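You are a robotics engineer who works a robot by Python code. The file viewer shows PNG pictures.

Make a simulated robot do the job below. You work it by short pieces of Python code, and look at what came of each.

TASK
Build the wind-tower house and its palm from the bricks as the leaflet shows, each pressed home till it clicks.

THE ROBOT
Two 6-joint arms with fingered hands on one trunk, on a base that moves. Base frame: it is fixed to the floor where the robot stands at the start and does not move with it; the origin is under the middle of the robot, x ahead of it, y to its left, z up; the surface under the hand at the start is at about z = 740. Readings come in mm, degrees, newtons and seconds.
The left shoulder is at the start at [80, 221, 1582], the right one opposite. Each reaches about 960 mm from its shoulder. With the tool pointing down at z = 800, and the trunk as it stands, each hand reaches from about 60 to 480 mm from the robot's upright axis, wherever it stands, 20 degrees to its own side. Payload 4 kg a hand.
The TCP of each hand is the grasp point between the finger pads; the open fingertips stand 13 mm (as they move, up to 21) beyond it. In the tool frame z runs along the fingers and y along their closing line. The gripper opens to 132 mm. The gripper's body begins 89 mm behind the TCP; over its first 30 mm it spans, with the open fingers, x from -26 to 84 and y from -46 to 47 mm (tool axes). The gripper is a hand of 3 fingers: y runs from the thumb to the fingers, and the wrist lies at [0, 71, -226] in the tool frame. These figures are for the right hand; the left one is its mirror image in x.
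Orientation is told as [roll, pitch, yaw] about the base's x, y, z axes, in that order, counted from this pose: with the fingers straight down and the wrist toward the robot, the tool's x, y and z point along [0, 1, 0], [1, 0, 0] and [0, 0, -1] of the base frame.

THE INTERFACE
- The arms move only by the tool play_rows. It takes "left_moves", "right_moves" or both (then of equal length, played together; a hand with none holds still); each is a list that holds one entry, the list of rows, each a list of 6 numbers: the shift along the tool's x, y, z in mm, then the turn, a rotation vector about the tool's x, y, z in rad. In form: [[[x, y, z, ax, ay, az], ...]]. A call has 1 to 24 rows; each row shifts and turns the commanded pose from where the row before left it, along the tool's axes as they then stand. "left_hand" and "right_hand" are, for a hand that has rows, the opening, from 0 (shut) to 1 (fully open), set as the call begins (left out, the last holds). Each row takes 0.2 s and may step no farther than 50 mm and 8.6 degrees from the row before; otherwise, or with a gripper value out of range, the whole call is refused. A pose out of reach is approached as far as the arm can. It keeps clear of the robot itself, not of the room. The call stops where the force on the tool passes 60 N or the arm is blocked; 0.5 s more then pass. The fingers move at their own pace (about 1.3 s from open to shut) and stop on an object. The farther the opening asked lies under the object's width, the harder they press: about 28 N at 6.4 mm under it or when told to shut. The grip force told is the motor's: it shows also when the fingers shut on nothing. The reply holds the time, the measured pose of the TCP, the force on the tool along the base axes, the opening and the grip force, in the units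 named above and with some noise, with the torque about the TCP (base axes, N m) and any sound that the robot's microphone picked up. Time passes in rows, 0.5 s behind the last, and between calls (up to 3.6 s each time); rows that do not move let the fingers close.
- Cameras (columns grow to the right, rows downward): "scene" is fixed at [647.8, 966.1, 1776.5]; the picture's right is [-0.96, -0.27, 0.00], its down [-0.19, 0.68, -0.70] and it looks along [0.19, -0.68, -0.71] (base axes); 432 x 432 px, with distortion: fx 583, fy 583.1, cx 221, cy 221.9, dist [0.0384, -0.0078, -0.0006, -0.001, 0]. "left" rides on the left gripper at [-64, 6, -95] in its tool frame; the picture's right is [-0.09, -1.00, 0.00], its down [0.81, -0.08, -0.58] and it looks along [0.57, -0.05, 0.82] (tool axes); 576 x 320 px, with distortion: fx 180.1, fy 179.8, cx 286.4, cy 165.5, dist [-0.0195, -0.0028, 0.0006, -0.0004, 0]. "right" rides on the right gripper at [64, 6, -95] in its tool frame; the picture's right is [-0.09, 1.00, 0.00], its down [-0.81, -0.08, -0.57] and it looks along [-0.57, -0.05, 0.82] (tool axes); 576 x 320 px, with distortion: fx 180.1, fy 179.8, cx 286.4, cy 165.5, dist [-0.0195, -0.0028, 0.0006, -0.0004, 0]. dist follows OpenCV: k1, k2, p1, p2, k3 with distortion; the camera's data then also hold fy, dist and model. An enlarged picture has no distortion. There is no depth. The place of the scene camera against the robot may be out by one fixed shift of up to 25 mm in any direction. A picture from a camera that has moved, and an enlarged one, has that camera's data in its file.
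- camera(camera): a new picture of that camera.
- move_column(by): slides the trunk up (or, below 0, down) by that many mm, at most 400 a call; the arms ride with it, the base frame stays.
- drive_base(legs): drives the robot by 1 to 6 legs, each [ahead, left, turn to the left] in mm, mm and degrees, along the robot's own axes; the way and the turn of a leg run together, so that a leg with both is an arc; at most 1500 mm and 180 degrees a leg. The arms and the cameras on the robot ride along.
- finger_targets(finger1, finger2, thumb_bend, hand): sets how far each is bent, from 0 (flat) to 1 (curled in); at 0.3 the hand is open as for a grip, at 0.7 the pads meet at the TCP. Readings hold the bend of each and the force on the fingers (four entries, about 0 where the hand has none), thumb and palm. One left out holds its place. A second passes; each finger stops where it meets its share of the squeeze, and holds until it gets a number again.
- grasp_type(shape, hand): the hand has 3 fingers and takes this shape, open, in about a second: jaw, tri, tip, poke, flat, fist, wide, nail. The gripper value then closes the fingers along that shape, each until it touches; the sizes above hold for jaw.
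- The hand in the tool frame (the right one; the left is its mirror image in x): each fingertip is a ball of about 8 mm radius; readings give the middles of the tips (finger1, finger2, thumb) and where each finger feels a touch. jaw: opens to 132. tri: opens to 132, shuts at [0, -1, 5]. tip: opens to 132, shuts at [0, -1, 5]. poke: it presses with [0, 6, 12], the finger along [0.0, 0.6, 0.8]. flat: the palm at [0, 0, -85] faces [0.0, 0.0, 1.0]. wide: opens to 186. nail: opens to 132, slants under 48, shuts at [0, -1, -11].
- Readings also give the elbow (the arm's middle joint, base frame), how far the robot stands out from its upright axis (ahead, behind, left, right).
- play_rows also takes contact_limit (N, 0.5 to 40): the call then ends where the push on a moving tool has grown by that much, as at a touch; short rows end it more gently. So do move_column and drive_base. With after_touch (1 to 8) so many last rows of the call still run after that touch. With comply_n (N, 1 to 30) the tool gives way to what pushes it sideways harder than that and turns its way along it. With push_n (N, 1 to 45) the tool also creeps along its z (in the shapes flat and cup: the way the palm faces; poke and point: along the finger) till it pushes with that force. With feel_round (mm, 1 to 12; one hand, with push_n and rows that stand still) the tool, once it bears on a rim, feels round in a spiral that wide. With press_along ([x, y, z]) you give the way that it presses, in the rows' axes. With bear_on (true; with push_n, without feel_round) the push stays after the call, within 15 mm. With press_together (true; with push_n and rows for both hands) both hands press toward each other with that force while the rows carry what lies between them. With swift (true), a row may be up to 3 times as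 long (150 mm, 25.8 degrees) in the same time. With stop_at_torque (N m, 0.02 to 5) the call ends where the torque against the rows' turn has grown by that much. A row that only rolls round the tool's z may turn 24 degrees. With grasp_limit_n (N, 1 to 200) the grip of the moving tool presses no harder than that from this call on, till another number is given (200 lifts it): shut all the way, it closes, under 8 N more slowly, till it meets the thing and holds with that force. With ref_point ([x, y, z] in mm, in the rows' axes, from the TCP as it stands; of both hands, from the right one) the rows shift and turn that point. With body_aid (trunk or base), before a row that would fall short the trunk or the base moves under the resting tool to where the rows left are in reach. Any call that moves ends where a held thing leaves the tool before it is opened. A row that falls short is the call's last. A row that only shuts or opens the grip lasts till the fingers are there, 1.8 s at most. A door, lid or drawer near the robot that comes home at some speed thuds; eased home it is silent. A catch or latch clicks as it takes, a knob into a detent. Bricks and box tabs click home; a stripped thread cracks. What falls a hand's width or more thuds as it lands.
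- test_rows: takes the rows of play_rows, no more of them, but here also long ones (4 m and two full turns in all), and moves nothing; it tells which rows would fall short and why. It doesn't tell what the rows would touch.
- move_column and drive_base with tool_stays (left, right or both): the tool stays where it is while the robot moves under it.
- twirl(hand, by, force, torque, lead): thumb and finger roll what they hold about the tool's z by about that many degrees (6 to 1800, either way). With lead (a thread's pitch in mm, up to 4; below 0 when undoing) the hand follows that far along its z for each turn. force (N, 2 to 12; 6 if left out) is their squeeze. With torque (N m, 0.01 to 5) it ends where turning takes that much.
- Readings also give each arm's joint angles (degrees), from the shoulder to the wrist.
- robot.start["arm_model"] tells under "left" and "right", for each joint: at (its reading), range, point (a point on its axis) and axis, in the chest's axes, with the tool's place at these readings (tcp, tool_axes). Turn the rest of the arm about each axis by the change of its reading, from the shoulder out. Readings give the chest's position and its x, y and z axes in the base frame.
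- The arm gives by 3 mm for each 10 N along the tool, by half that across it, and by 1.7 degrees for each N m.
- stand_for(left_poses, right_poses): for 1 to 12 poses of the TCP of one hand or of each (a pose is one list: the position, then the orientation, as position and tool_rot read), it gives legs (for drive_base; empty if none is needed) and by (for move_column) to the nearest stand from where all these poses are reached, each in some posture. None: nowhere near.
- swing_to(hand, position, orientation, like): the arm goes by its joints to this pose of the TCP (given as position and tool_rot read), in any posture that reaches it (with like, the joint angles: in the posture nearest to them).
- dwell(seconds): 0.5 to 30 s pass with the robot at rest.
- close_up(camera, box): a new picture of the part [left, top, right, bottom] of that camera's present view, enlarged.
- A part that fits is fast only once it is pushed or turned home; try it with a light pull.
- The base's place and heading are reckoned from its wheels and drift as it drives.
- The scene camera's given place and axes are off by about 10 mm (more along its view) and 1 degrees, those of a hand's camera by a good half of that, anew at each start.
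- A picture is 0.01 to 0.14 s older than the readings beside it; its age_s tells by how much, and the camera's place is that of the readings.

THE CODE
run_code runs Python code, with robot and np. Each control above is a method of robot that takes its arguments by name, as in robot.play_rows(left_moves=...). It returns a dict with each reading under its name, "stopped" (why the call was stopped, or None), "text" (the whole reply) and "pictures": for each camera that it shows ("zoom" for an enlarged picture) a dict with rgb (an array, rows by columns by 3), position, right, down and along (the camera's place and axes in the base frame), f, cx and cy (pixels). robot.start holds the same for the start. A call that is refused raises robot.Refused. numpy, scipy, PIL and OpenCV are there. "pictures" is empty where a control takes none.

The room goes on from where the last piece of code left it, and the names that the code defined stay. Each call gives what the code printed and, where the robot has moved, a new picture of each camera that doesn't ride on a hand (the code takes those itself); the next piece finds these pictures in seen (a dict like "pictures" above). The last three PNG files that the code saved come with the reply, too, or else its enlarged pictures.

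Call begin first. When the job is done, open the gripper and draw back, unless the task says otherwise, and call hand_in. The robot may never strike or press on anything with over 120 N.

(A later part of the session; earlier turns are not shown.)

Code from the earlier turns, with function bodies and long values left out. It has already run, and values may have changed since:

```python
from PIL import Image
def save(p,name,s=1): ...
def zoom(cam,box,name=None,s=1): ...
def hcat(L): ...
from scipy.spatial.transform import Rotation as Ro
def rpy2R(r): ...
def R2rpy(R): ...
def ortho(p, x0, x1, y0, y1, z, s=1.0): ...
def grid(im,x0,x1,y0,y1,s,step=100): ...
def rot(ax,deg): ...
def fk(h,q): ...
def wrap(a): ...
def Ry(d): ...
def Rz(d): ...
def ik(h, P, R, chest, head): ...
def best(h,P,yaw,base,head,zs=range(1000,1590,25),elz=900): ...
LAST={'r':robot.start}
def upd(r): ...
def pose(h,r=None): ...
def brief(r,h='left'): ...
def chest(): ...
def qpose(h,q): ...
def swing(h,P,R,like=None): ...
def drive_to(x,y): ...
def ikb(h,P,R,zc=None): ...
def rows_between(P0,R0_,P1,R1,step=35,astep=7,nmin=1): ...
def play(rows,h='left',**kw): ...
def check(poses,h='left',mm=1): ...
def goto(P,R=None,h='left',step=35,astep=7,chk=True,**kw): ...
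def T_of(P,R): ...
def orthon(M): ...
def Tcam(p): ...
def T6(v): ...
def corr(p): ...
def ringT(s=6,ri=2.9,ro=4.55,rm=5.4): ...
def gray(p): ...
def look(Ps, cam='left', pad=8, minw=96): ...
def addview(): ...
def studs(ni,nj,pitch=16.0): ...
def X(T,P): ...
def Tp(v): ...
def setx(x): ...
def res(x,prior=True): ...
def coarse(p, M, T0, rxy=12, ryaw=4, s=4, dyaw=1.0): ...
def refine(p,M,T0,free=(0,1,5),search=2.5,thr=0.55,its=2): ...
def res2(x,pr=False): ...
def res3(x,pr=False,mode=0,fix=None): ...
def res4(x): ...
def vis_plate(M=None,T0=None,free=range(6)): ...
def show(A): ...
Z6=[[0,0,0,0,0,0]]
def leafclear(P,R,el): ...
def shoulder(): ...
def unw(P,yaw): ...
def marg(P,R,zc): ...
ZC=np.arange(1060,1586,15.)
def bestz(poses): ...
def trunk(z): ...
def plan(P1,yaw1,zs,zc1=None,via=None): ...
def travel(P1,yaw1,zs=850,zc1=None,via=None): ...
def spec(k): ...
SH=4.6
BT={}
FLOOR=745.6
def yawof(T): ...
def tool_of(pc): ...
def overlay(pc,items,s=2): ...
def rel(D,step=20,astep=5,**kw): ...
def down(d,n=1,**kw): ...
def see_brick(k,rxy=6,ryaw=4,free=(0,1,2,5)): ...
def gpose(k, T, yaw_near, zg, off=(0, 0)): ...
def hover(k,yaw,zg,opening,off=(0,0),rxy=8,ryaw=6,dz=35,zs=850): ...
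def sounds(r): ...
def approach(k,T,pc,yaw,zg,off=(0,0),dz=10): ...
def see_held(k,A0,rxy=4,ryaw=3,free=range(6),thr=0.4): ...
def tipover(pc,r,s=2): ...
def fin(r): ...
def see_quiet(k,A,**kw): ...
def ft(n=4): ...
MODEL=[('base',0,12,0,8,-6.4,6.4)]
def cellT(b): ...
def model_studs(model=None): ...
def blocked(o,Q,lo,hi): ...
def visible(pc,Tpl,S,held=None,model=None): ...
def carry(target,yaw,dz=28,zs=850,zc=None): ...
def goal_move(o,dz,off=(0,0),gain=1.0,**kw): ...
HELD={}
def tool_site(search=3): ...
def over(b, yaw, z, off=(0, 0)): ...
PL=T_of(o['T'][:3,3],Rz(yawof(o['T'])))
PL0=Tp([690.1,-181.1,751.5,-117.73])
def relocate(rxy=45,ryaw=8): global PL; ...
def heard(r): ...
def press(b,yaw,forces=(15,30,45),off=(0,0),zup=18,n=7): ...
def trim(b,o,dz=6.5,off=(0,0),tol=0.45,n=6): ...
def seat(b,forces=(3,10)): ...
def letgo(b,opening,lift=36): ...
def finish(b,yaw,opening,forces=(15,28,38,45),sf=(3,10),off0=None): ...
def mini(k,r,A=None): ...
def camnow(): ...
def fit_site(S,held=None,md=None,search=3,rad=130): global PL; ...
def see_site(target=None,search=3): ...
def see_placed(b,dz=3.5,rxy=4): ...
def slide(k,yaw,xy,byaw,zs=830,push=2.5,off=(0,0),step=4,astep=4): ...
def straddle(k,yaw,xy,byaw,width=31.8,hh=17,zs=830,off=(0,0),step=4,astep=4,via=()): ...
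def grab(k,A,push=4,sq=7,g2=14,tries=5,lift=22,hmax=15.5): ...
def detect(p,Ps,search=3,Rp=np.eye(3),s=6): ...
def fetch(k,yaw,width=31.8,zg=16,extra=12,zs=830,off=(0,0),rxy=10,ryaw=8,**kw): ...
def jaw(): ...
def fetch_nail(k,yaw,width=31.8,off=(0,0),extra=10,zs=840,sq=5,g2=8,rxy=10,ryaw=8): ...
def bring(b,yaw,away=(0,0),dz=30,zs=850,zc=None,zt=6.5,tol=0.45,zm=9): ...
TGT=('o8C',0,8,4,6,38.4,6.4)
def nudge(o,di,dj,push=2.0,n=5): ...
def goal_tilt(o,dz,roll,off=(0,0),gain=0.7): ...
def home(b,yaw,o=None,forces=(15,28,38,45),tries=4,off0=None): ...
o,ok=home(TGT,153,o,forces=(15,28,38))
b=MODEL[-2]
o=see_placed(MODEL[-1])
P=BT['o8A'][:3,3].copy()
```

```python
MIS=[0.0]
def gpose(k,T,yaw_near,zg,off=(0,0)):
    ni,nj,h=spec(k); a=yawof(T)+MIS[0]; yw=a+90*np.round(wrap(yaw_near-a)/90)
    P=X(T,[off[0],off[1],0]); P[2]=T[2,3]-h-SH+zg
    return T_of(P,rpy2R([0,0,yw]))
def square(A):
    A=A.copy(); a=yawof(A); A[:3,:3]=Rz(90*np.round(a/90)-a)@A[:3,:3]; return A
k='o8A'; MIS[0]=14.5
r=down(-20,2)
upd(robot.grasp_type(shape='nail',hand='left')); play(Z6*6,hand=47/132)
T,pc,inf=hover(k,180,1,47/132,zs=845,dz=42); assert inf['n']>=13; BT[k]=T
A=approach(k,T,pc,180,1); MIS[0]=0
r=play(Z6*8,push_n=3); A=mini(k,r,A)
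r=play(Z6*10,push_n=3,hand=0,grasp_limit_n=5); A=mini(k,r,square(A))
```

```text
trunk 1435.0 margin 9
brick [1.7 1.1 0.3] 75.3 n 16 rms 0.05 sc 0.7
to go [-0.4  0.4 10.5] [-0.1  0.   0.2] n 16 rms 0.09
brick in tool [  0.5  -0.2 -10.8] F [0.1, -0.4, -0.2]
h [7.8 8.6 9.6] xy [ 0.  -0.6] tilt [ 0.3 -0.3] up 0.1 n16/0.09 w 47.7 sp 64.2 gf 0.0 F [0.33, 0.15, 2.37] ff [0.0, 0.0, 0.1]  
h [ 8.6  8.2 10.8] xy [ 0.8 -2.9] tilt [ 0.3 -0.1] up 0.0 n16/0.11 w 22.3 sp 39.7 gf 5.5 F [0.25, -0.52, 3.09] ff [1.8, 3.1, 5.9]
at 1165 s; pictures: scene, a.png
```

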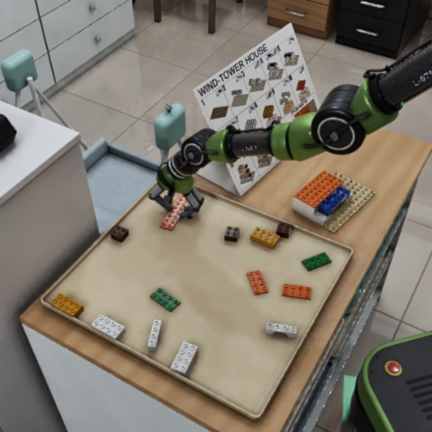

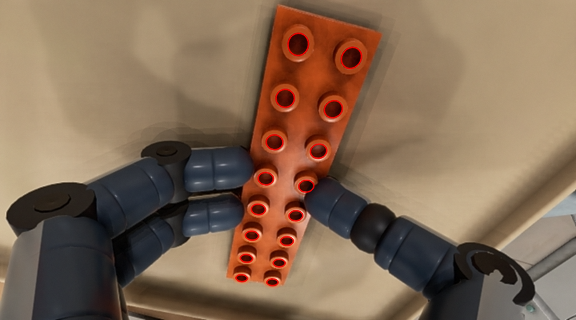

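```python
r=play([[0,0,-8,0,0,0]]*2+Z6*2); A=mini(k,r,A); print(r.get('left_touch'),yawof(A))
r=play(Z6*4,hand=0,grasp_limit_n=8); A=mini(k,r,A); print(yawof(A))
up=(T_of(*pose('left'))@A)[2,3]-11-FLOOR; assert up>8
HELD.clear(); HELD.update(k=k,A=A); r=down(-20,2)
TGT=('o8A',0,8,2,4,38.4,6.4)
o=bring(TGT,153,away=(0,-1),dz=26,zs=840,zt=8.5,tol=0.6); brief(LAST['r'])
```

```text
h [ 8.6  9.5 12.2] xy [ 0.9 -3.6] tilt [ 0.5 -2. ] up 14.4 n16/0.16 w 21.5 sp 39.7 gf 5.3 F [-0.15, 0.56, 0.36] ff [2.2, 1.7, 4.2]  
[[-10.2, 12.0, -4.2], [16.0, 13.8, -3.8], [-5.1, -19.1, -2.3]] -176.78129665122327
h [ 8.9  9.8 11.4] xy [ 0.8 -3.2] tilt [-0.6 -1.1] up 14.5 n16/0.11 w 21.4 sp 37.4 gf 8.0 F [0.31, 0.08, -0.22] ff [3.2, 3.5, 7.2]  
-177.36798156751462
off [ 1.04  2.36 24.  ] rot [-0.9 -1.   1.7] site 21/21 0.15 held 16 0.11 F [0.6 0.5 0.7] ff 6.1 
off [ 0.22 -2.36 20.26] rot [-0.  -0.2  0. ] site 20/20 0.13 held 16 0.13 F [ 0.3  0.5 -0.5] ff 6.1 
off [ 0.36 -1.12 11.91] rot [-0.  -0.1  0. ] site 25/25 0.16 held 16 0.13 F [ 0.1  0.1 -0.3] ff 6.1 
off [-0.15 -0.43  8.47] rot [0.3 0.3 0. ] site 24/25 0.17 held 16 0.13 F [ 0.3 -0.1 -0.5] ff 6.1 
pos [657.8, -131.4, 794.2] rot [-1.4, 1.2, 153.8] F [-0.8, -0.9, -0.6] w 21.1 gf 8.2 q [8.0, -16.4, 0.0, 83.8, -31.9, -33.2, -134.2]
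at 1179 s; pictures: scene, a.png
```

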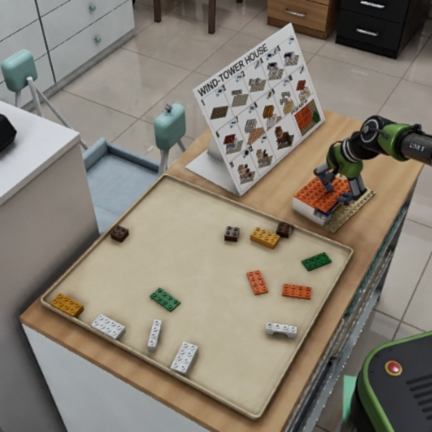

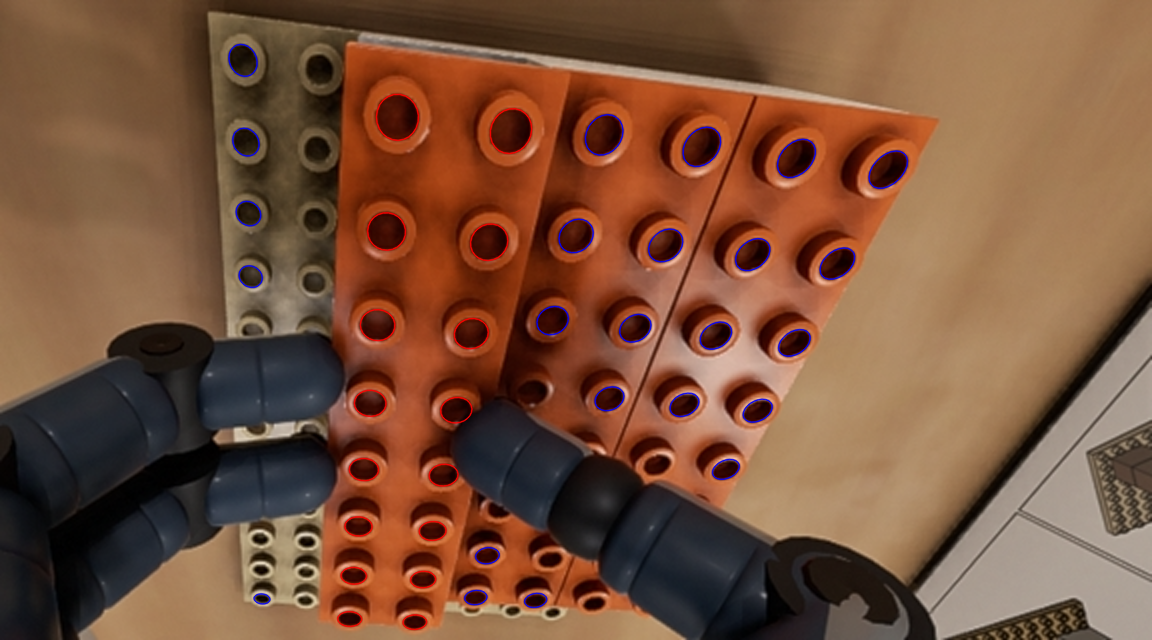

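```python
def drop_in(b,o,roll,off,z=6.0,opening=28,n=9):
    off=np.array(off,float); good=False
    for it in range(n):
        r=goal_tilt(o,z,roll,off=off,gain=0.8); r=upd(robot.dwell(seconds=0.5)); o=see_site(b)
        if np.abs(o['e'][:2]-off).max()<0.35 and z-0.7<o['e'][2]<z+0.6 and abs(o['ro'][2])<0.35 and np.abs(o['ro'][:2]-roll).max()<1.5: good=True; break
    if not good: print('not lined up'); return o,False
    r=play(Z6*4,hand=opening/132); fin(r)
    r=play([[0,0,-3,0,0,0]]*4+[[0,0,-8,0,0,0]]*4); HELD.clear()
    o=see_placed(b); return o,bool(o['e'][2]<4.2 and np.abs(o['e'][:2]).max()<0.9)
o,ok=drop_in(TGT,o,(3,0),(0,-0.7))
```

```text
off [ 0.34 -1.33  6.36] rot [ 2.5 -0.2  0.1] site 32/33 0.17 held 16 0.11 F [-0.1 -0.5  0.1] ff 6.1 
off [ 0.19 -0.25  6.36] rot [ 2.7  0.4 -0.5] site 32/32 0.15 held 16 0.12 F [-0.1  0.1 -0. ] ff 6.7 
off [-0.57 -0.9   5.9 ] rot [2.9 0.1 0. ] site 32/33 0.17 held 16 0.12 F [-0.3 -0.1 -0. ] ff 6.7 
off [ 0.87 -1.04  6.47] rot [3.  0.1 0. ] site 31/32 0.17 held 16 0.12 F [0.3 0.2 0.2] ff 6.8 
off [ 0.25 -0.66  5.17] rot [2.9 0.1 0. ] site 32/33 0.18 held 16 0.12 F [-0.   0.3 -0.1] ff 6.7 
off [ 0.28 -0.64  5.78] rot [ 3.2 -0.2  0. ] site 32/33 0.18 held 16 0.12 F [-0.3 -0.2 -0.1] ff 6.7 
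w 27.1 gf 0.0 z 792.2 F [-0.36, 0.18, 0.21] tips [[-11.7, 22.0, -9.6], [12.9, 20.6, -11.3], [0.0, -22.6, -12.5]] ff [0.0, 0.0, 0.0, 0.0, 1.4, 0.0]  
o8A lies off [ 0.02 -0.29  3.84] rot [1.98 0.15 0.01] site 36/36 0.09 brick 16 0.06
at 1190 s; pictures: scene, a.png
```

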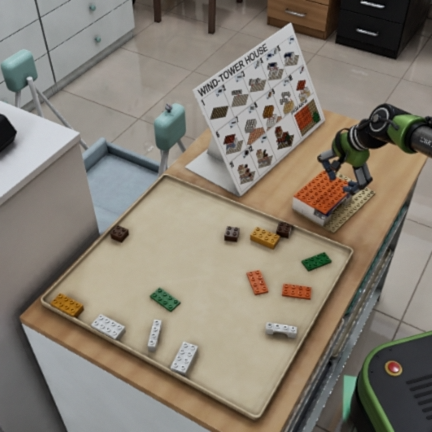

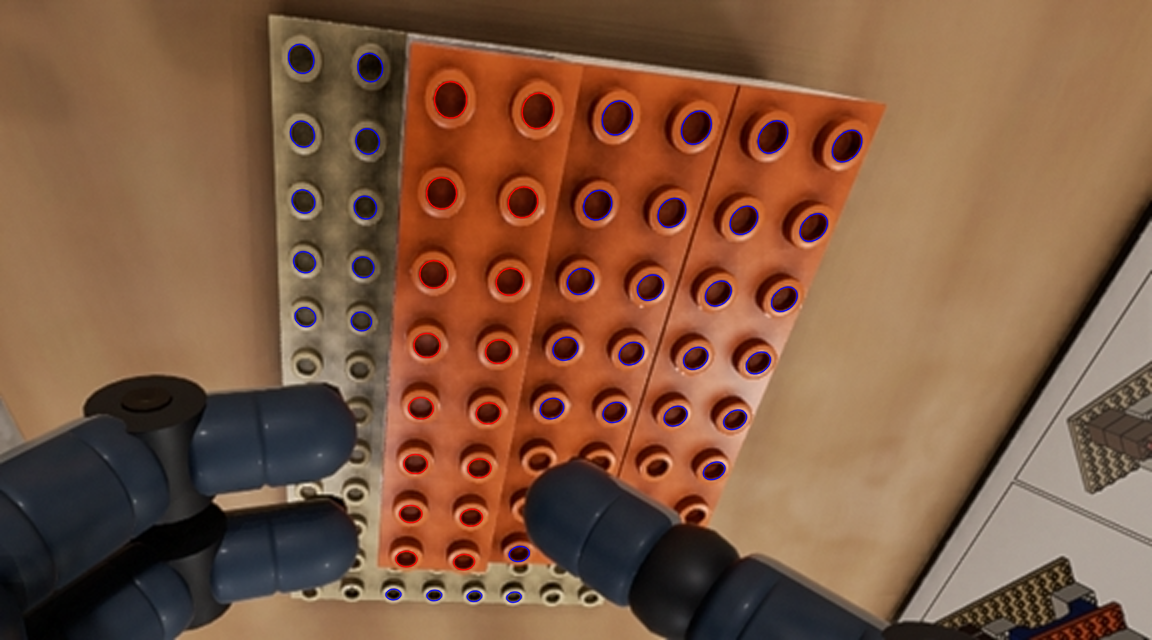

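```python
MODEL.append(TGT)
o,ok=home(TGT,153,o,forces=(15,30,42),off0=(0,2.5)); print(ok,PL[:3,3]-PL0[:3,3])
```

```text
press at [0.  2.5]
  push 15 z 12.6 F [-1.6, 2.4, 13.7]  
  push 30 z 10.5 F [-0.9, 4.1, 29.1]  
  push 42 z 9.7 F [-2.2, 6.6, 42.8]  ['heard: click']
o8A lies off [0.06 0.04 0.  ] rot [0.33 0.04 0.01] site 47/47 0.07 brick 16 0.08
True [-29.95047731  11.16573131   0.39513435]
at 1208 s; pictures: scene, a.png
```

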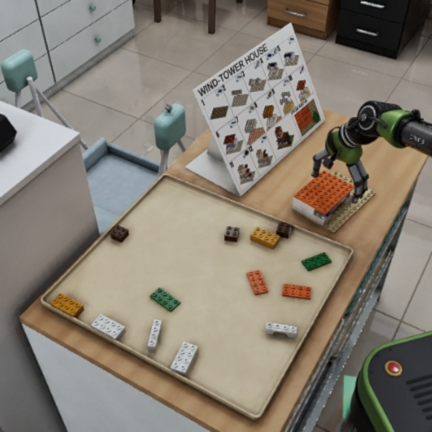

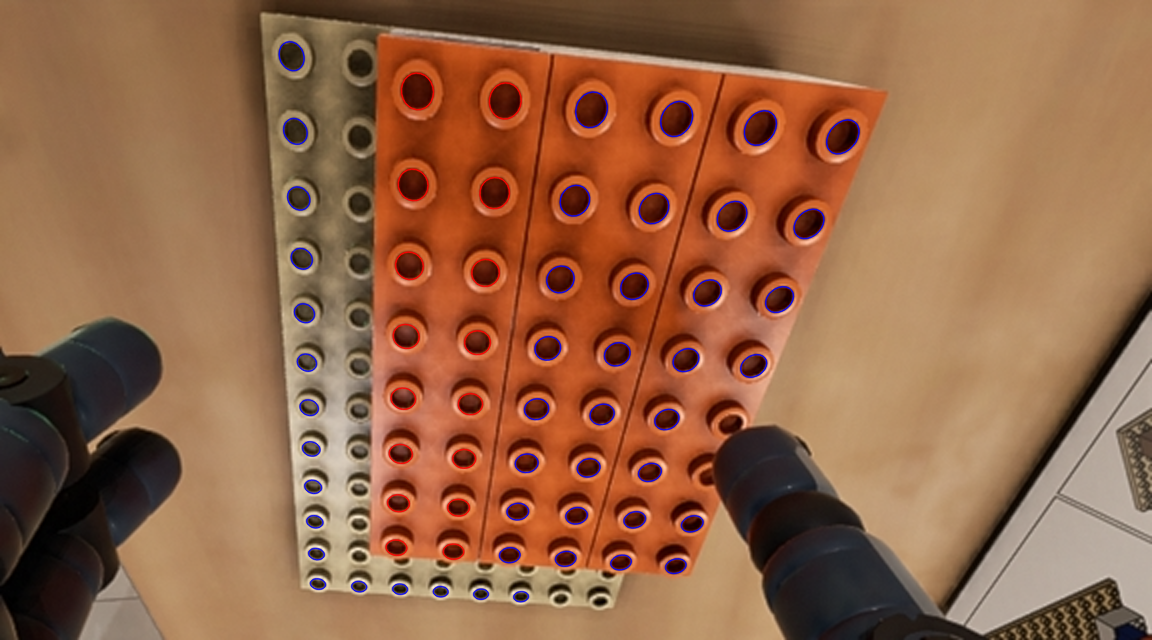

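```python
r=down(-25,2)
A,ok=fetch('wF',-7,extra=10,zs=850)
if ok:
    TGT=('wF',0,4,6,8,44.8,19.2)
    o=bring(TGT,153,dz=26,zs=850)
```

```text
trunk 1375.0 margin -4
brick [ 1.3 -1.  -0.7] 83.4 n 8 rms 0.03 sc 0.77
to go [ 0.5  0.1 10.8] [ 0.2  0.1 -0.1] n 8 rms 0.08
brick in tool [-0.1 -0.5 -7.8] F [0.0, 0.0, 0.4]
h [ 8.9  9.9 10.2] xy [ 0.3 -1. ] tilt [-0.2  0. ] up 0.9 n8/0.04 w 43.3 sp 59.5 gf 0.0 F [-0.17, -0.22, 3.66] ff [0.0, 0.3, 0.2]  
h [ 9.2  8.1 10.5] xy [ 0.4 -0.5] tilt [-0.2  0.9] up -0.7 n8/0.06 w 26.5 sp 42.4 gf 7.0 F [0.1, 0.0, 4.19] ff [3.6, 4.8, 5.9]  
h [ 9.6  9.9 10.6] xy [ 0.5 -0.5] tilt [-0.2  1.3] up 19.8 n8/0.08 w 26.0 sp 42.1 gf 7.3 F [0.14, -0.25, 1.14] ff [2.8, 3.0, 5.7]  
h [ 8.6  9.4 10.4] xy [ 0.5 -0.4] tilt [0.1 1.2] up 19.5 n8/0.08 w 26.6 sp 40.3 gf 13.5 F [-0.1, 0.19, -0.24] ff [6.6, 6.7, 13.2]  
off [ 0.43  1.13 26.96] rot [ 0.  -1.1  0.2] site 9/9 0.19 held 8 0.12 F [ 0.2  0.5 -0.7] ff 12.5 
off [ 0.53 -0.2  19.07] rot [-0.1 -0.1 -0.2] site 11/11 0.12 held 8 0.13 F [-0.6  1.2 -0.6] ff 12.4 
off [ 0.08  0.13 10.22] rot [ 0.3  0.7 -0. ] site 15/15 0.32 held 8 0.10 F [-0.3 -0.1 -0.5] ff 12.4 
off [-0.06 -0.25  6.24] rot [ 0.3  0.2 -0.1] site 17/17 0.31 held 8 0.11 F [ 0.4  0.4 -0.3] ff 12.2
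at 1260 s; pictures: scene, a.png
```

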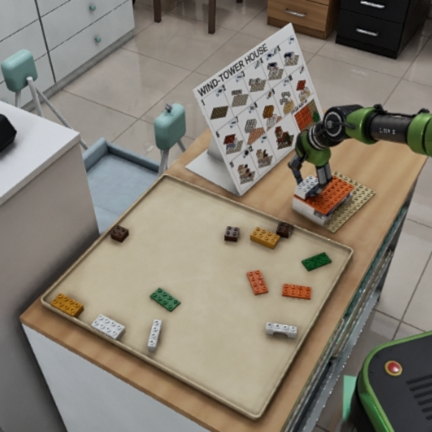

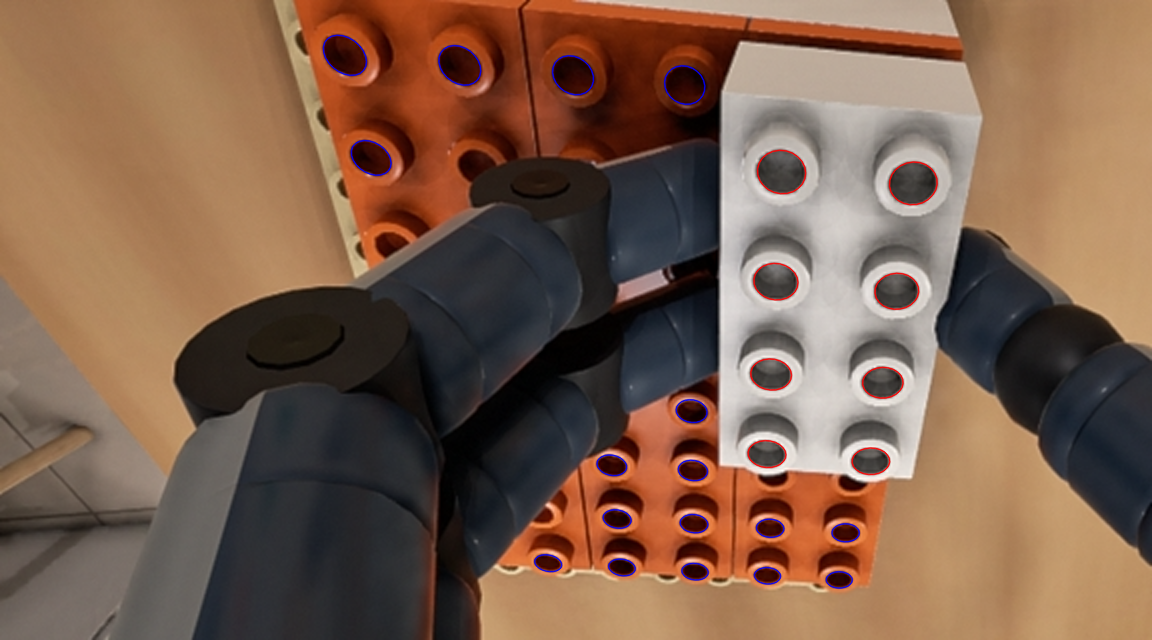

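```python
import inspect
print(TGT, HELD, MODEL)
o=see_site(TGT)
print({k:(np.round(v,2) if isinstance(v,(np.ndarray,float)) else type(v)) for k,v in o.items()} if isinstance(o,dict) else o)
```

```text
('wF', 0, 4, 6, 8, 44.8, 19.2) {'k': 'wF', 'A': array([[  0.99995132,  -0.00378633,  -0.00911195,   0.44848934],
       [ -0.00370883,  -0.99995693,   0.0085073 ,  -0.86263848],
       [ -0.00914377,  -0.0084731 ,  -0.9999223 , -10.23108055],
       [  0.        ,   0.        ,   0.        ,   1.        ]])} [('base', 0, 12, 0, 8, -6.4, 6.4), ('w8', 0, 8, 6, 8, 0, 19.2), ('wD', 0, 2, 2, 6, 0, 19.2), ('wC', 6, 8, 2, 6, 0, 19.2), ('wE', 0, 2, 4, 8, 19.2, 19.2), ('blue', 2, 6, 6, 8, 19.2, 19.2), ('wA', 6, 8, 4, 8, 19.2, 19.2), ('barch', 1, 7, 2, 4, 19.2, 19.2), ('o8B', 0, 8, 6, 8, 38.4, 6.4), ('o8C', 0, 8, 4, 6, 38.4, 6.4), ('o8A', 0, 8, 2, 4, 38.4, 6.4)]
off [-0.06 -0.2   6.38] rot [ 0.3  0.3 -0.1] site 15/15 0.27 held 8 0.11 F [ 0.4  0.4 -0.3] ff 12.2 
{'Tt': array([[  1.  ,  -0.01,  -0.01, -64.65],
       [ -0.01,  -1.  ,  -0.  ,  46.9 ],
       [ -0.01,   0.  ,  -1.  ,  60.16],
       [  0.  ,   0.  ,   0.  ,   1.  ]]), 'pc': <class 'dict'>, 'T': array([[  -0.45,    0.89,    0.  ,  660.51],
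       [  -0.89,   -0.45,    0.01, -170.11],
       [   0.01,    0.  ,    1.  ,  750.78],
       [   0.  ,    0.  ,    0.  ,    1.  ]]), 'Tg': array([[  1.,   0.,   0., -64.],
       [  0.,   1.,   0.,  48.],
       [  0.,   0.,   1.,  64.],
       [  0.,   0.,   0.,   1.]]), 'B': array([[  1.  ,   0.  ,   0.  , -64.06],
       [ -0.  ,   1.  ,  -0.  ,  47.8 ],
       [ -0.  ,   0.  ,   1.  ,  70.38],
       [  0.  ,   0.  ,   0.  ,   1.  ]]), 'e': array([-0.06, -0.2 ,  6.38]), 'ro': array([ 0.27,  0.25, -0.1 ])}
at 1260 s; pictures: a.png
```

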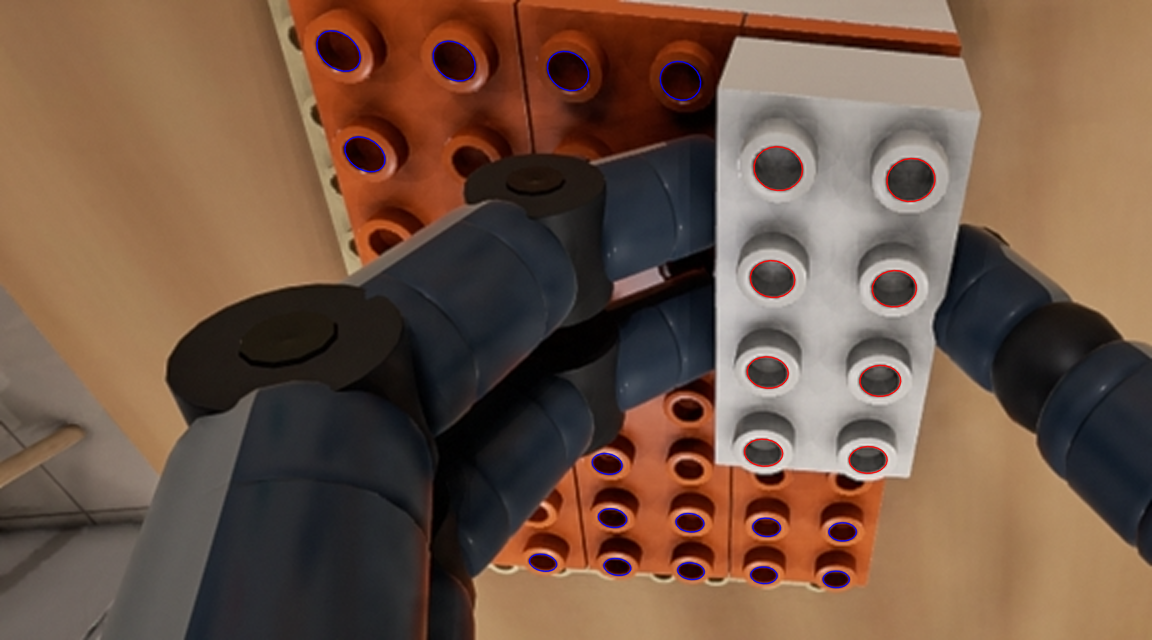

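```python
o,ok=finish(TGT,153,44); print(ok)
```

```text
off [ 0.12 -0.08  3.55] rot [ 0.2 -0.1  0. ] site 13/13 0.23 held 8 0.13 F [-0.2  0.1  1.6] ff 12.4 
off [0.23 0.49 4.01] rot [-0.4  0.4 -0.2] site 15/15 0.19 held 8 0.12 F [-1.   1.3  8.3] ff 13.1 
  open F [-0.1, 0.2, 0.2] 
wF lies off [0.14 0.57 3.66] rot [-1.35  0.01 -0.01] site 24/24 0.15 brick 8 0.06
 press at [-0.   1.5]
  push 15 z 12.6 F [0.0, 0.4, 14.1]  
  push 28 z 12.5 F [1.5, 3.9, 26.6]  
  push 38 z 9.7 F [-2.1, 8.6, 38.6]  
  push 45 z 9.2 F [-4.0, 7.9, 44.7]  ['heard: click']
wF lies off [0.06 0.13 0.24] rot [-0.09  0.11 -0.12] site 35/35 0.14 brick 8 0.02
True
at 1283 s; pictures: scene, a.png
```

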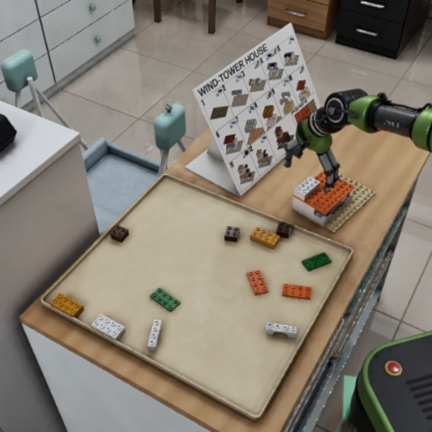

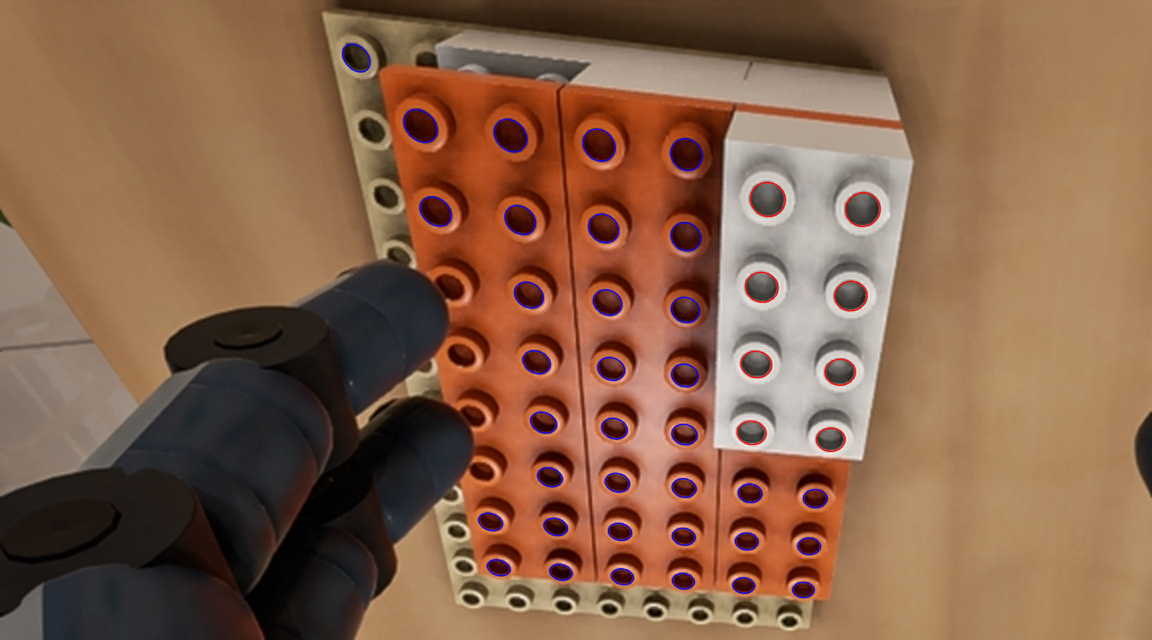

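```python
for P,yw in [((1069,346,773),-105),((1069,346,773),74.5),((1176,316,773),-105),((1176,316,773),74.5),((1050,290,762),-60),((1050,290,762),120),((1050,290,762),-15),((1050,290,762),164),((1050,290,762),-35),((1050,290,762),145),((1150,270,762),-105),((1100,250,762),-105)]:
    print(P,yw,np.round(bestz([(np.array(P,float),rpy2R([0,0,yw])),(np.array(P,float)+[0,0,55],rpy2R([0,0,yw]))]),0))
print(pose('left')[0])
r=play([[0,0,-10,0,0,0]]*2)
T,pc,inf=hover('wB',-105,27.5,42/132,dz=30,zs=880,rxy=10,ryaw=8)
save(robot.camera(camera='left')['pictures']['left'],'b.png',2)
```

```text
(1069, 346, 773) -105 [1270.   23.]
(1069, 346, 773) 74.5 [1585.  -99.]
(1176, 316, 773) -105 [1585.  -99.]
(1176, 316, 773) 74.5 [1585.  -99.]
(1050, 290, 762) -60 [1240.    9.]
(1050, 290, 762) 120 [1270.   22.]
(1050, 290, 762) -15 [1120.  -18.]
(1050, 290, 762) 164 [1360.   24.]
(1050, 290, 762) -35 [1180.   -7.]
(1050, 290, 762) 145 [1330.   24.]
(1150, 270, 762) -105 [1060.   16.]
(1100, 250, 762) -105 [1240.   23.]
[ 733.2 -134.7  848. ]
trunk 1270.0 margin 23
brick [0.5 0.  0.8] -15.6 n 8 rms 0.1 sc 0.68
at 1299 s; pictures: scene, a.png, b.png
```

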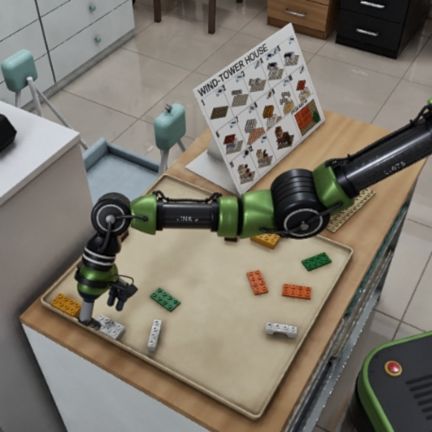

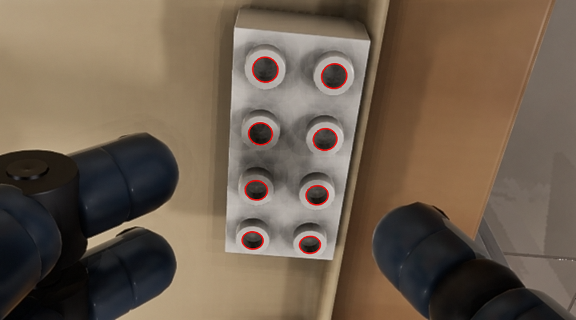

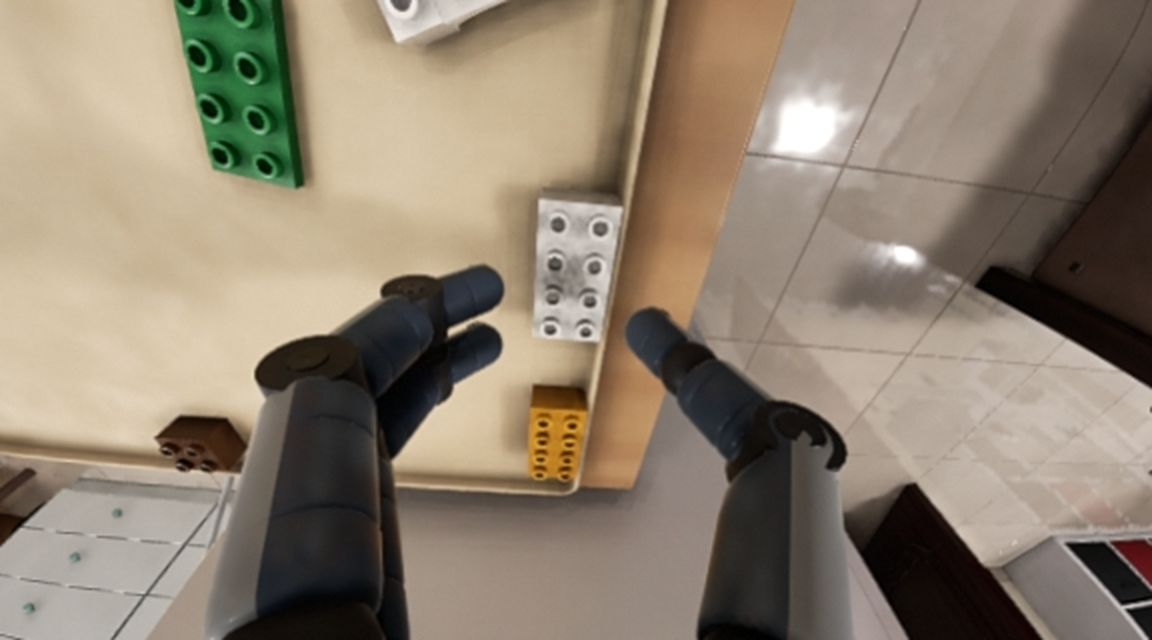

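```python
BT['wB']=T
A=approach('wB',T,pc,-105,28)
r=play(Z6*4,hand=29/132,grasp_limit_n=3); fin(r)
r=play([[0,2.5,0,0,0,0]]*6,contact_limit=5); print(r['left_position'],r['left_wrist_force'],r['stopped'])
BT['wB']=T_of(*pose('left'))@A
T,pc,inf=see_brick('wB',12,10); A2=np.linalg.inv(tool_of(pc))@T; print(A2[:3,3].round(1),inf['n'],inf['rms'])
Image.fromarray(overlay(pc,[(T,studs(4,2),(255,0,0))],1)).save('a.png')
```

```text
to go [-0.7 -0.3 10.5] [-0.2  0.   0. ] n 8 rms 0.15
brick in tool [0.3 0.2 4. ] F [0.1, -0.4, 0.1]
w 28.2 gf 0.1 z 773.7 F [-0.04, 0.16, 0.04] tips [[-12.6, 22.9, 4.7], [12.0, 22.9, 5.1], [0.4, -23.4, 3.8]] ff [0.1, 0.1, 0.1, 0.0, 0.1, 0.0]  
[1065.8, 333.9, 774.1] [0.5, -1.2, 0.1] None
[-0.1 -0.6  4.2] 8 0.24145454456881876
at 1304 s; pictures: scene, a.png
```

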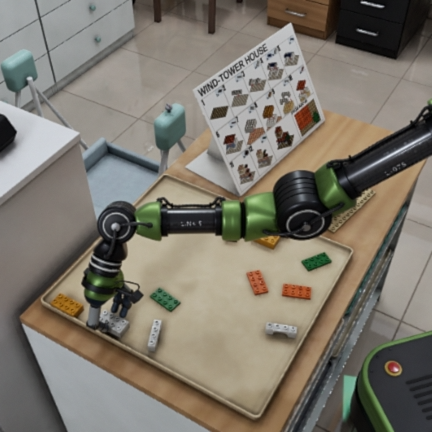

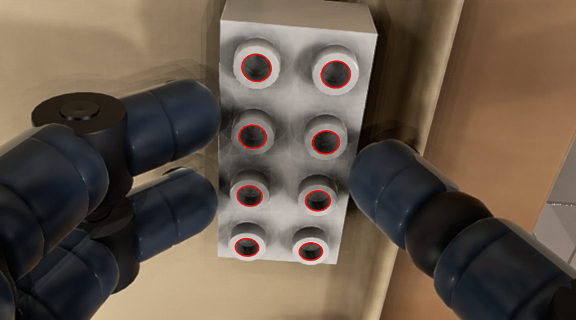

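```python
def slide_to(k,A,xy,byaw,step=4,astep=4,rel_w=41):
    P0,Ra=pose('left'); T1=Tp([xy[0],xy[1],BT[k][2,3],byaw]); Tt=T1@np.linalg.inv(A); Tt[2,3]=P0[2]; Tt[:3,:3]=rpy2R([0,0,R2rpy(Tt[:3,:3])[2]])
    rows,poses=rows_between(P0,Ra,Tt[:3,3],Tt[:3,:3],step,astep); check(poses)
    for i in range(0,len(rows),24):
        r=play(rows[i:i+24],contact_limit=5); print('slide',r['left_position'],r['left_wrist_force'],r['stopped'] or '',heard(r) or '')
        if r['stopped']: break
    r=play(Z6*3,hand=rel_w/132); r=play([[0,0,-7,0,0,0]]*4+Z6); BT[k]=T1
    T,pc,inf=see_brick(k,10,20); BT[k]=T; print(k,T[:3,3].round(1),round(yawof(T),1),inf['n'],round(inf['rms'],2))
slide_to('wB',A2,(1068,296),-20)
T,pc,inf=hover('wB',160,16,73/132,zs=840)
save(robot.camera(camera='left')['pictures']['left'],'b.png',2)
```

```text
slide [1066.8, 296.2, 773.3] [-0.5, 0.4, 0.1]  
wB [1065.8  296.4  769.1] -25.1 8 0.15
trunk 1315.0 margin 25
Traceback (most recent call last):
  File "code121", line 10, in <module>
    T,pc,inf=hover('wB',160,16,73/132,zs=840)
             ~~~~~^^^^^^^^^^^^^^^^^^^^^^^^^^^
  File "code31", line 30, in hover
    travel(P+[0,0,dz],R2rpy(R)[2],zs,zc)
    ~~~~~~^^^^^^^^^^^^^^^^^^^^^^^^^^^^^^
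  File "code29", line 57, in travel
    pts,Rs,ks=plan(P1,yaw1,zs,zc1,via); i=1
              ~~~~^^^^^^^^^^^^^^^^^^^^
  File "code29", line 47, in plan
    if D[k]>=1e6: raise RuntimeError('no path: '+str([(p.round(0).tolist(),round(m.max())) for p,m in zip(pts,Mg) if m.max()<3][:4]))
                  ^^^^^^^^^^^^^^^^^^^^^^^^^^^^^^^^^^^^^^^^^^^^^^^^^^^^^^^^^^^^^^^^^^^^^^^^^^^^^^^^^^^^^^^^^^^^^^^^^^^^^^^^^^^^^^^^^^^
RuntimeError: no path: [([1067.0, 295.0, 840.0, -40.0], 2), ([1067.0, 295.0, 840.0, -34.0], -1), ([1067.0, 295.0, 840.0, -28.0], -6), ([1067.0, 295.0, 840.0, -22.0], -10)]
at 1309 s; pictures: scene, 1542_zoom.png
```

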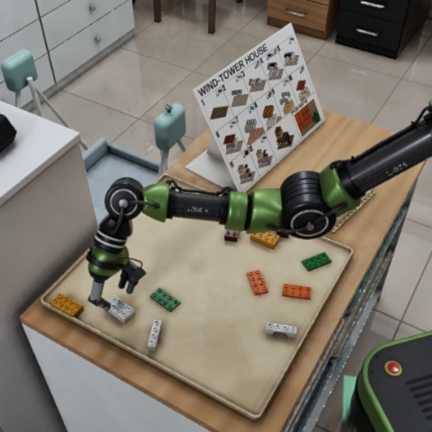

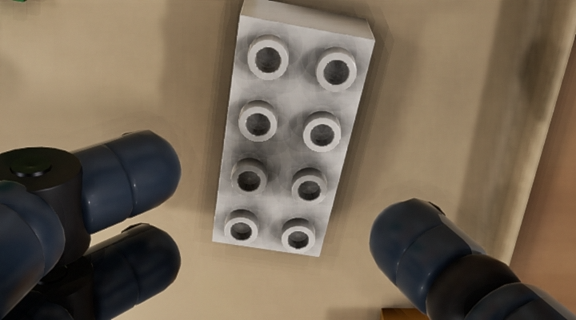

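```python
_travel0=travel
def travel(P1,yaw1,zs=850,zc1=None,via=None):
    if via is None:
        try: plan(P1,yaw1,zs,zc1,None)
        except RuntimeError as e:
            P0,Ra=pose('left'); y0=unw(P0,R2rpy(Ra)[2]); y1=unw(np.array(P1,float),yaw1)
            for hub in [(900,200),(850,150),(800,100),(780,200),(760,0)]:
                v=[(hub[0],hub[1],zs,y0),(hub[0],hub[1],zs,y1)]
                try: plan(P1,yaw1,zs,zc1,v); via=v; print('via',hub); break
                except RuntimeError as e2: pass
            if via is None: raise e
    return _travel0(P1,yaw1,zs,zc1,via)
T,pc,inf=hover('wB',155,16,73/132,zs=840)
save(robot.camera(camera='left')['pictures']['left'],'b.png',2)
```

```text
trunk 1315.0 margin 25
via (900, 200)
brick [-0.6 -1.5 -0.3] -25.2 n 8 rms 0.07 sc 0.76
at 1333 s; pictures: scene, a.png, b.png
```

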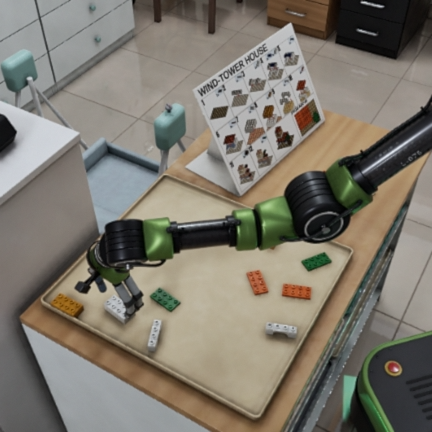

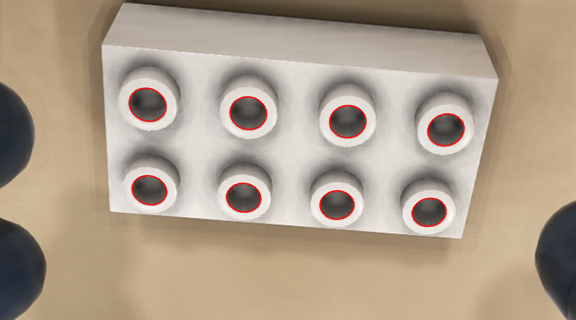

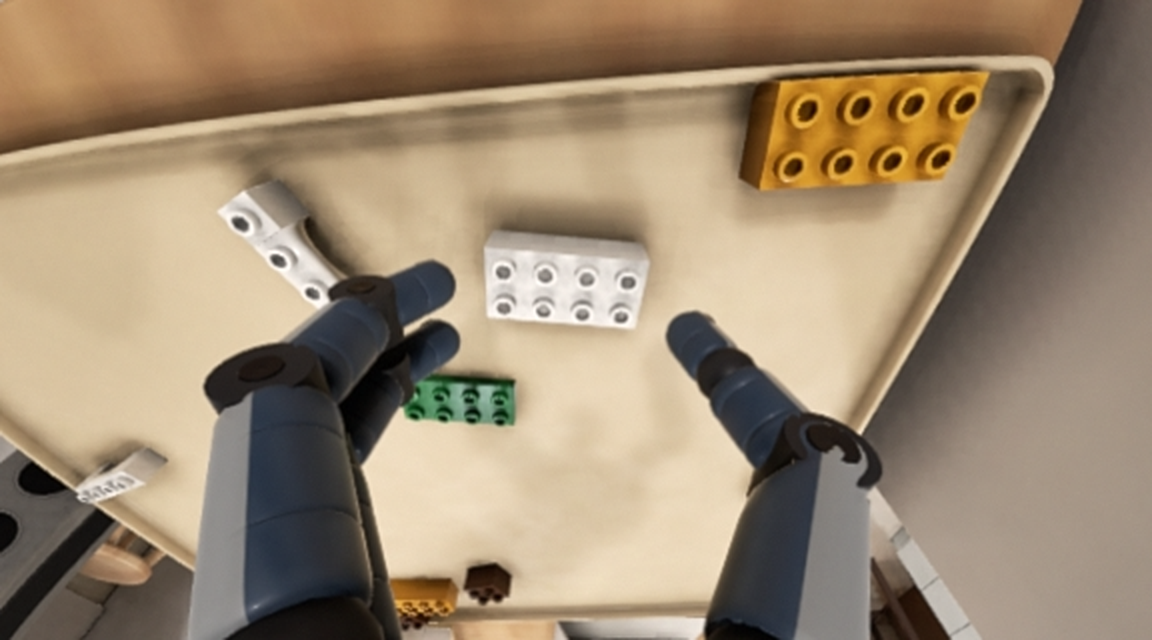

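```python
BT['wB']=T
A=approach('wB',T,pc,155,16,off=(0,2))
A,ok=grab('wB',A,push=4,sq=8); print(ok,A[:3,3].round(1))
```

```text
to go [-1.5  0.4 10.1] [ 0.1  0.3 -0.2] n 8 rms 0.08
brick in tool [ 2.3 -0.7 -7.7] F [-0.8, -0.2, 0.0]
h [9.2 9.  9.8] xy [ 2.4 -0.7] tilt [-0.1  0.2] up -0.4 n8/0.05 w 73.4 sp 90.5 gf 0.2 F [-0.18, -0.15, 3.32] ff [2.4, 1.8, 0.1]  
h [8.8 9.2 9.1] xy [2.5 1.6] tilt [-0.1  0.3] up -0.1 n8/0.05 w 59.5 sp 77.2 gf 7.8 F [-0.71, 0.19, 3.7] ff [5.5, 5.4, 7.8]  
h [9.2 8.6 9.2] xy [2.5 1.3] tilt [-0.1  0.2] up 18.2 n8/0.04 w 59.7 sp 76.2 gf 7.5 F [-0.41, 0.1, 0.4] ff [3.8, 3.7, 7.5]  
h [9.6 9.  9.3] xy [2.5 1.4] tilt [-0.1  0.7] up 18.1 n8/0.05 w 58.5 sp 74.5 gf 13.9 F [0.26, 0.23, 0.07] ff [6.3, 6.4, 12.7]  
True [  2.5   1.4 -10.2]
at 1342 s; pictures: scene, a.png
```

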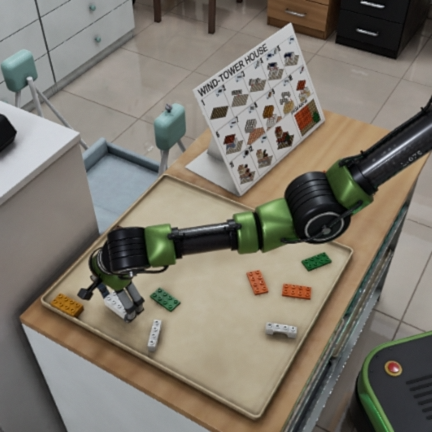

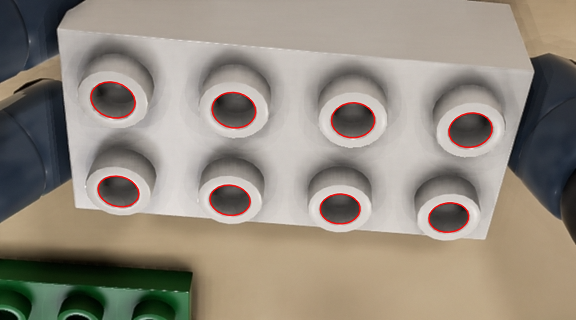

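```python
TGT=('wB',0,4,4,6,44.8,19.2)
o=bring(TGT,-116,away=(0,-1),dz=32,zs=870)
```

```text
off [ 1.75  0.21 31.22] rot [ 0.1  0.7 -0.4] site 36/36 0.10 held 8 0.14 F [ 0.5  0.4 -0.4] ff 12.9 
off [ 0.3  -1.29 26.52] rot [0.1 0.1 0.2] site 34/34 0.10 held 8 0.11 F [-0.1  1.5 -0.2] ff 12.7 
off [-0.27 -1.41  8.84] rot [-0.5 -0.2  0.2] site 38/38 0.08 held 8 0.13 F [0.2 0.3 0.2] ff 12.8 
off [-0.25 -0.09  6.6 ] rot [ 0.2 -0.2 -0.3] site 37/37 0.08 held 8 0.13 F [ 0.  -0.1 -0.3] ff 12.8
at 1365 s; pictures: scene, a.png
```

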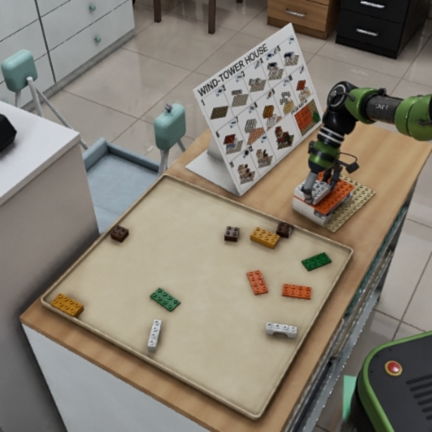

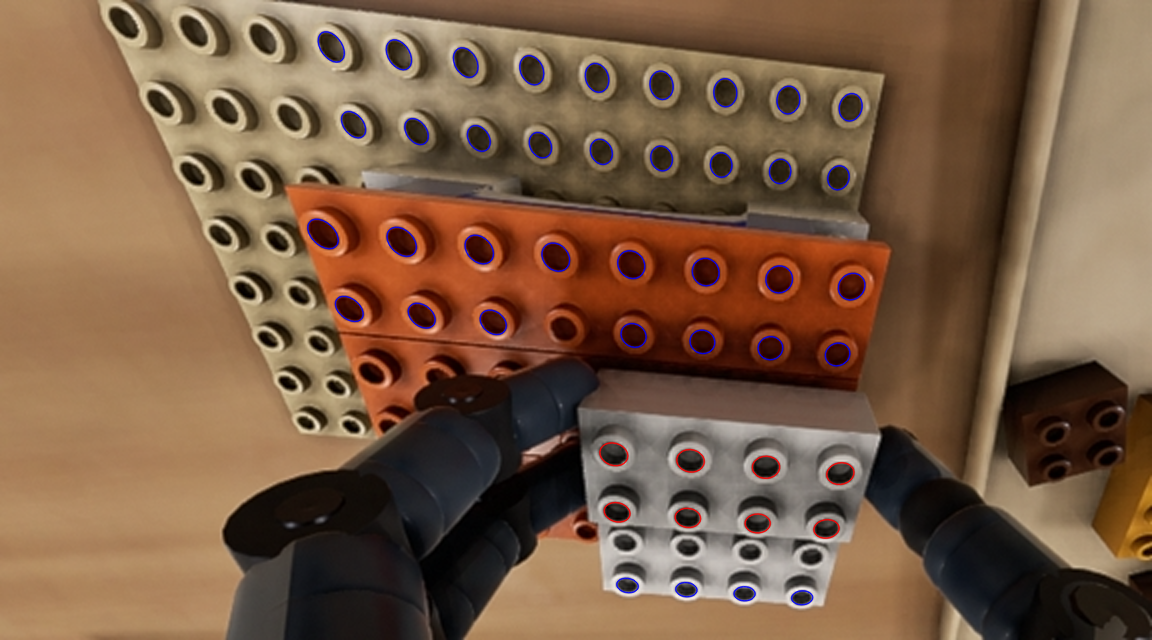

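```python
o,ok=finish(TGT,153,76,sf=(3,)); print(ok)
```

```text
off [-0.09  0.09  3.68] rot [ 0.2 -0.4 -0.3] site 41/41 0.08 held 8 0.15 F [0.2 0.1 1.2] ff 13.1 
  open F [0.1, 1.2, -0.4] 
wB lies off [-0.15 -0.27  3.41] rot [ 2.05 -0.29 -0.18] site 45/45 0.07 brick 8 0.08
 press at [-0.   1.5]
  push 15 z 13.9 F [2.1, 1.7, 13.9]  
  push 28 z 10.6 F [1.7, 3.7, 28.5]  
  push 38 z 9.8 F [0.8, 5.8, 37.6]  ['heard: click']
wB lies off [ 0.11  0.06 -0.09] rot [-0.08 -0.11  0.05] site 45/45 0.11 brick 8 0.03
True
at 1390 s; pictures: scene, a.png
```

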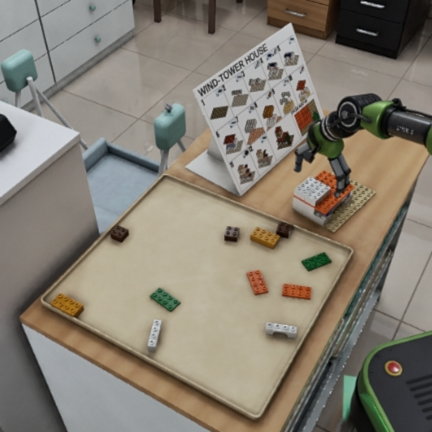

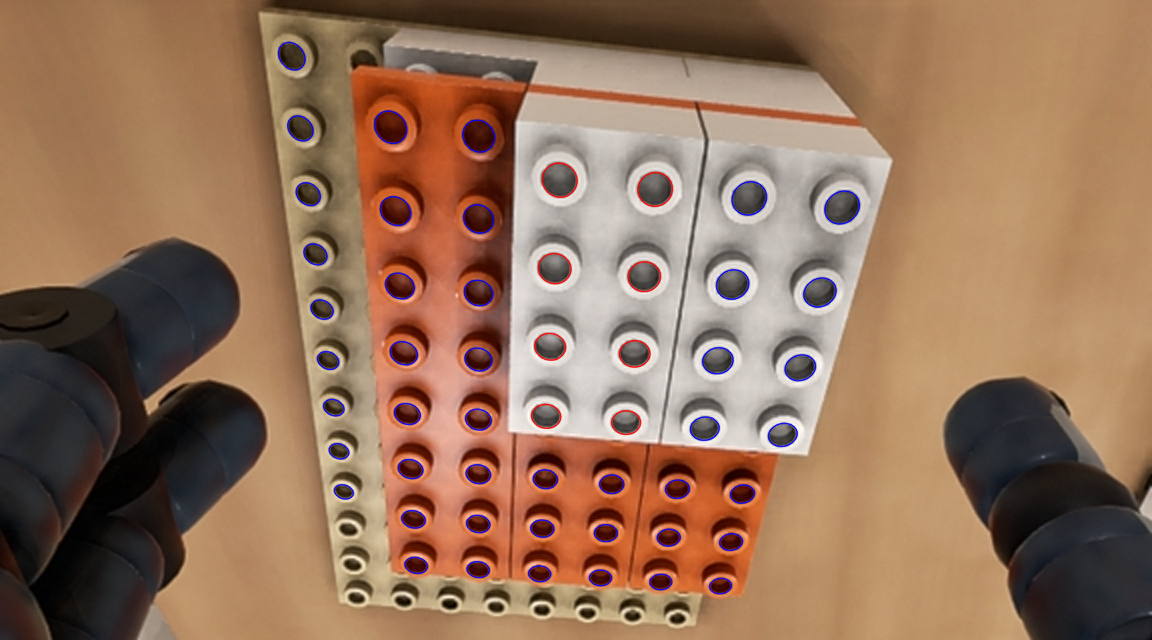

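```python
def Ry(a): return Ro.from_euler('y',a,degrees=True).as_matrix()
for t in (0,8,12,16,20,-12):
    R=rpy2R([0,0,-105.5])@Ry(t); P=np.array([1172,317,773.5])
    print(t,'wrist',(P+R@[0,71,-226]).round(0),np.round(bestz([(P,R),(P+[0,0,35],R)])),[round(marg(P,R,z)) for z in (1100,1200,1270,1330)])
print(LAST['r']['right_position'],chest()[0],ZC[[0,-1]])
T=Tp([1100,290,770,-15.5]); 
r=travel([1090,300,830],-105.5,zs=870,zc1=1210)
save(robot.camera(camera='left')['pictures']['left'],'b.png',2)
p=zoom('scene',[185,15,335,200],'c.png',2)
```

```text
0 wrist [1153.  249. 1000.] [1585.  -99.] [-99, -99, -99, -99]
8 wrist [1123.  257.  997.] [1060.   15.] [11, -99, -99, -99]
12 wrist [1108.  261.  995.] [1090.   23.] [22, -99, -99, -99]
16 wrist [1093.  265.  991.] [1150.   23.] [19, 13, -99, -99]
20 wrist [1079.  269.  986.] [1195.   23.] [12, 22, -99, -99]
-12 wrist [1198.  236.  995.] [1585.  -99.] [-99, -99, -99, -99]
[17.1, -461.5, 836.9] [ 211.4   32.7 1583. ] [1060. 1585.]
at 1403 s; pictures: scene, b.png, c.png
```

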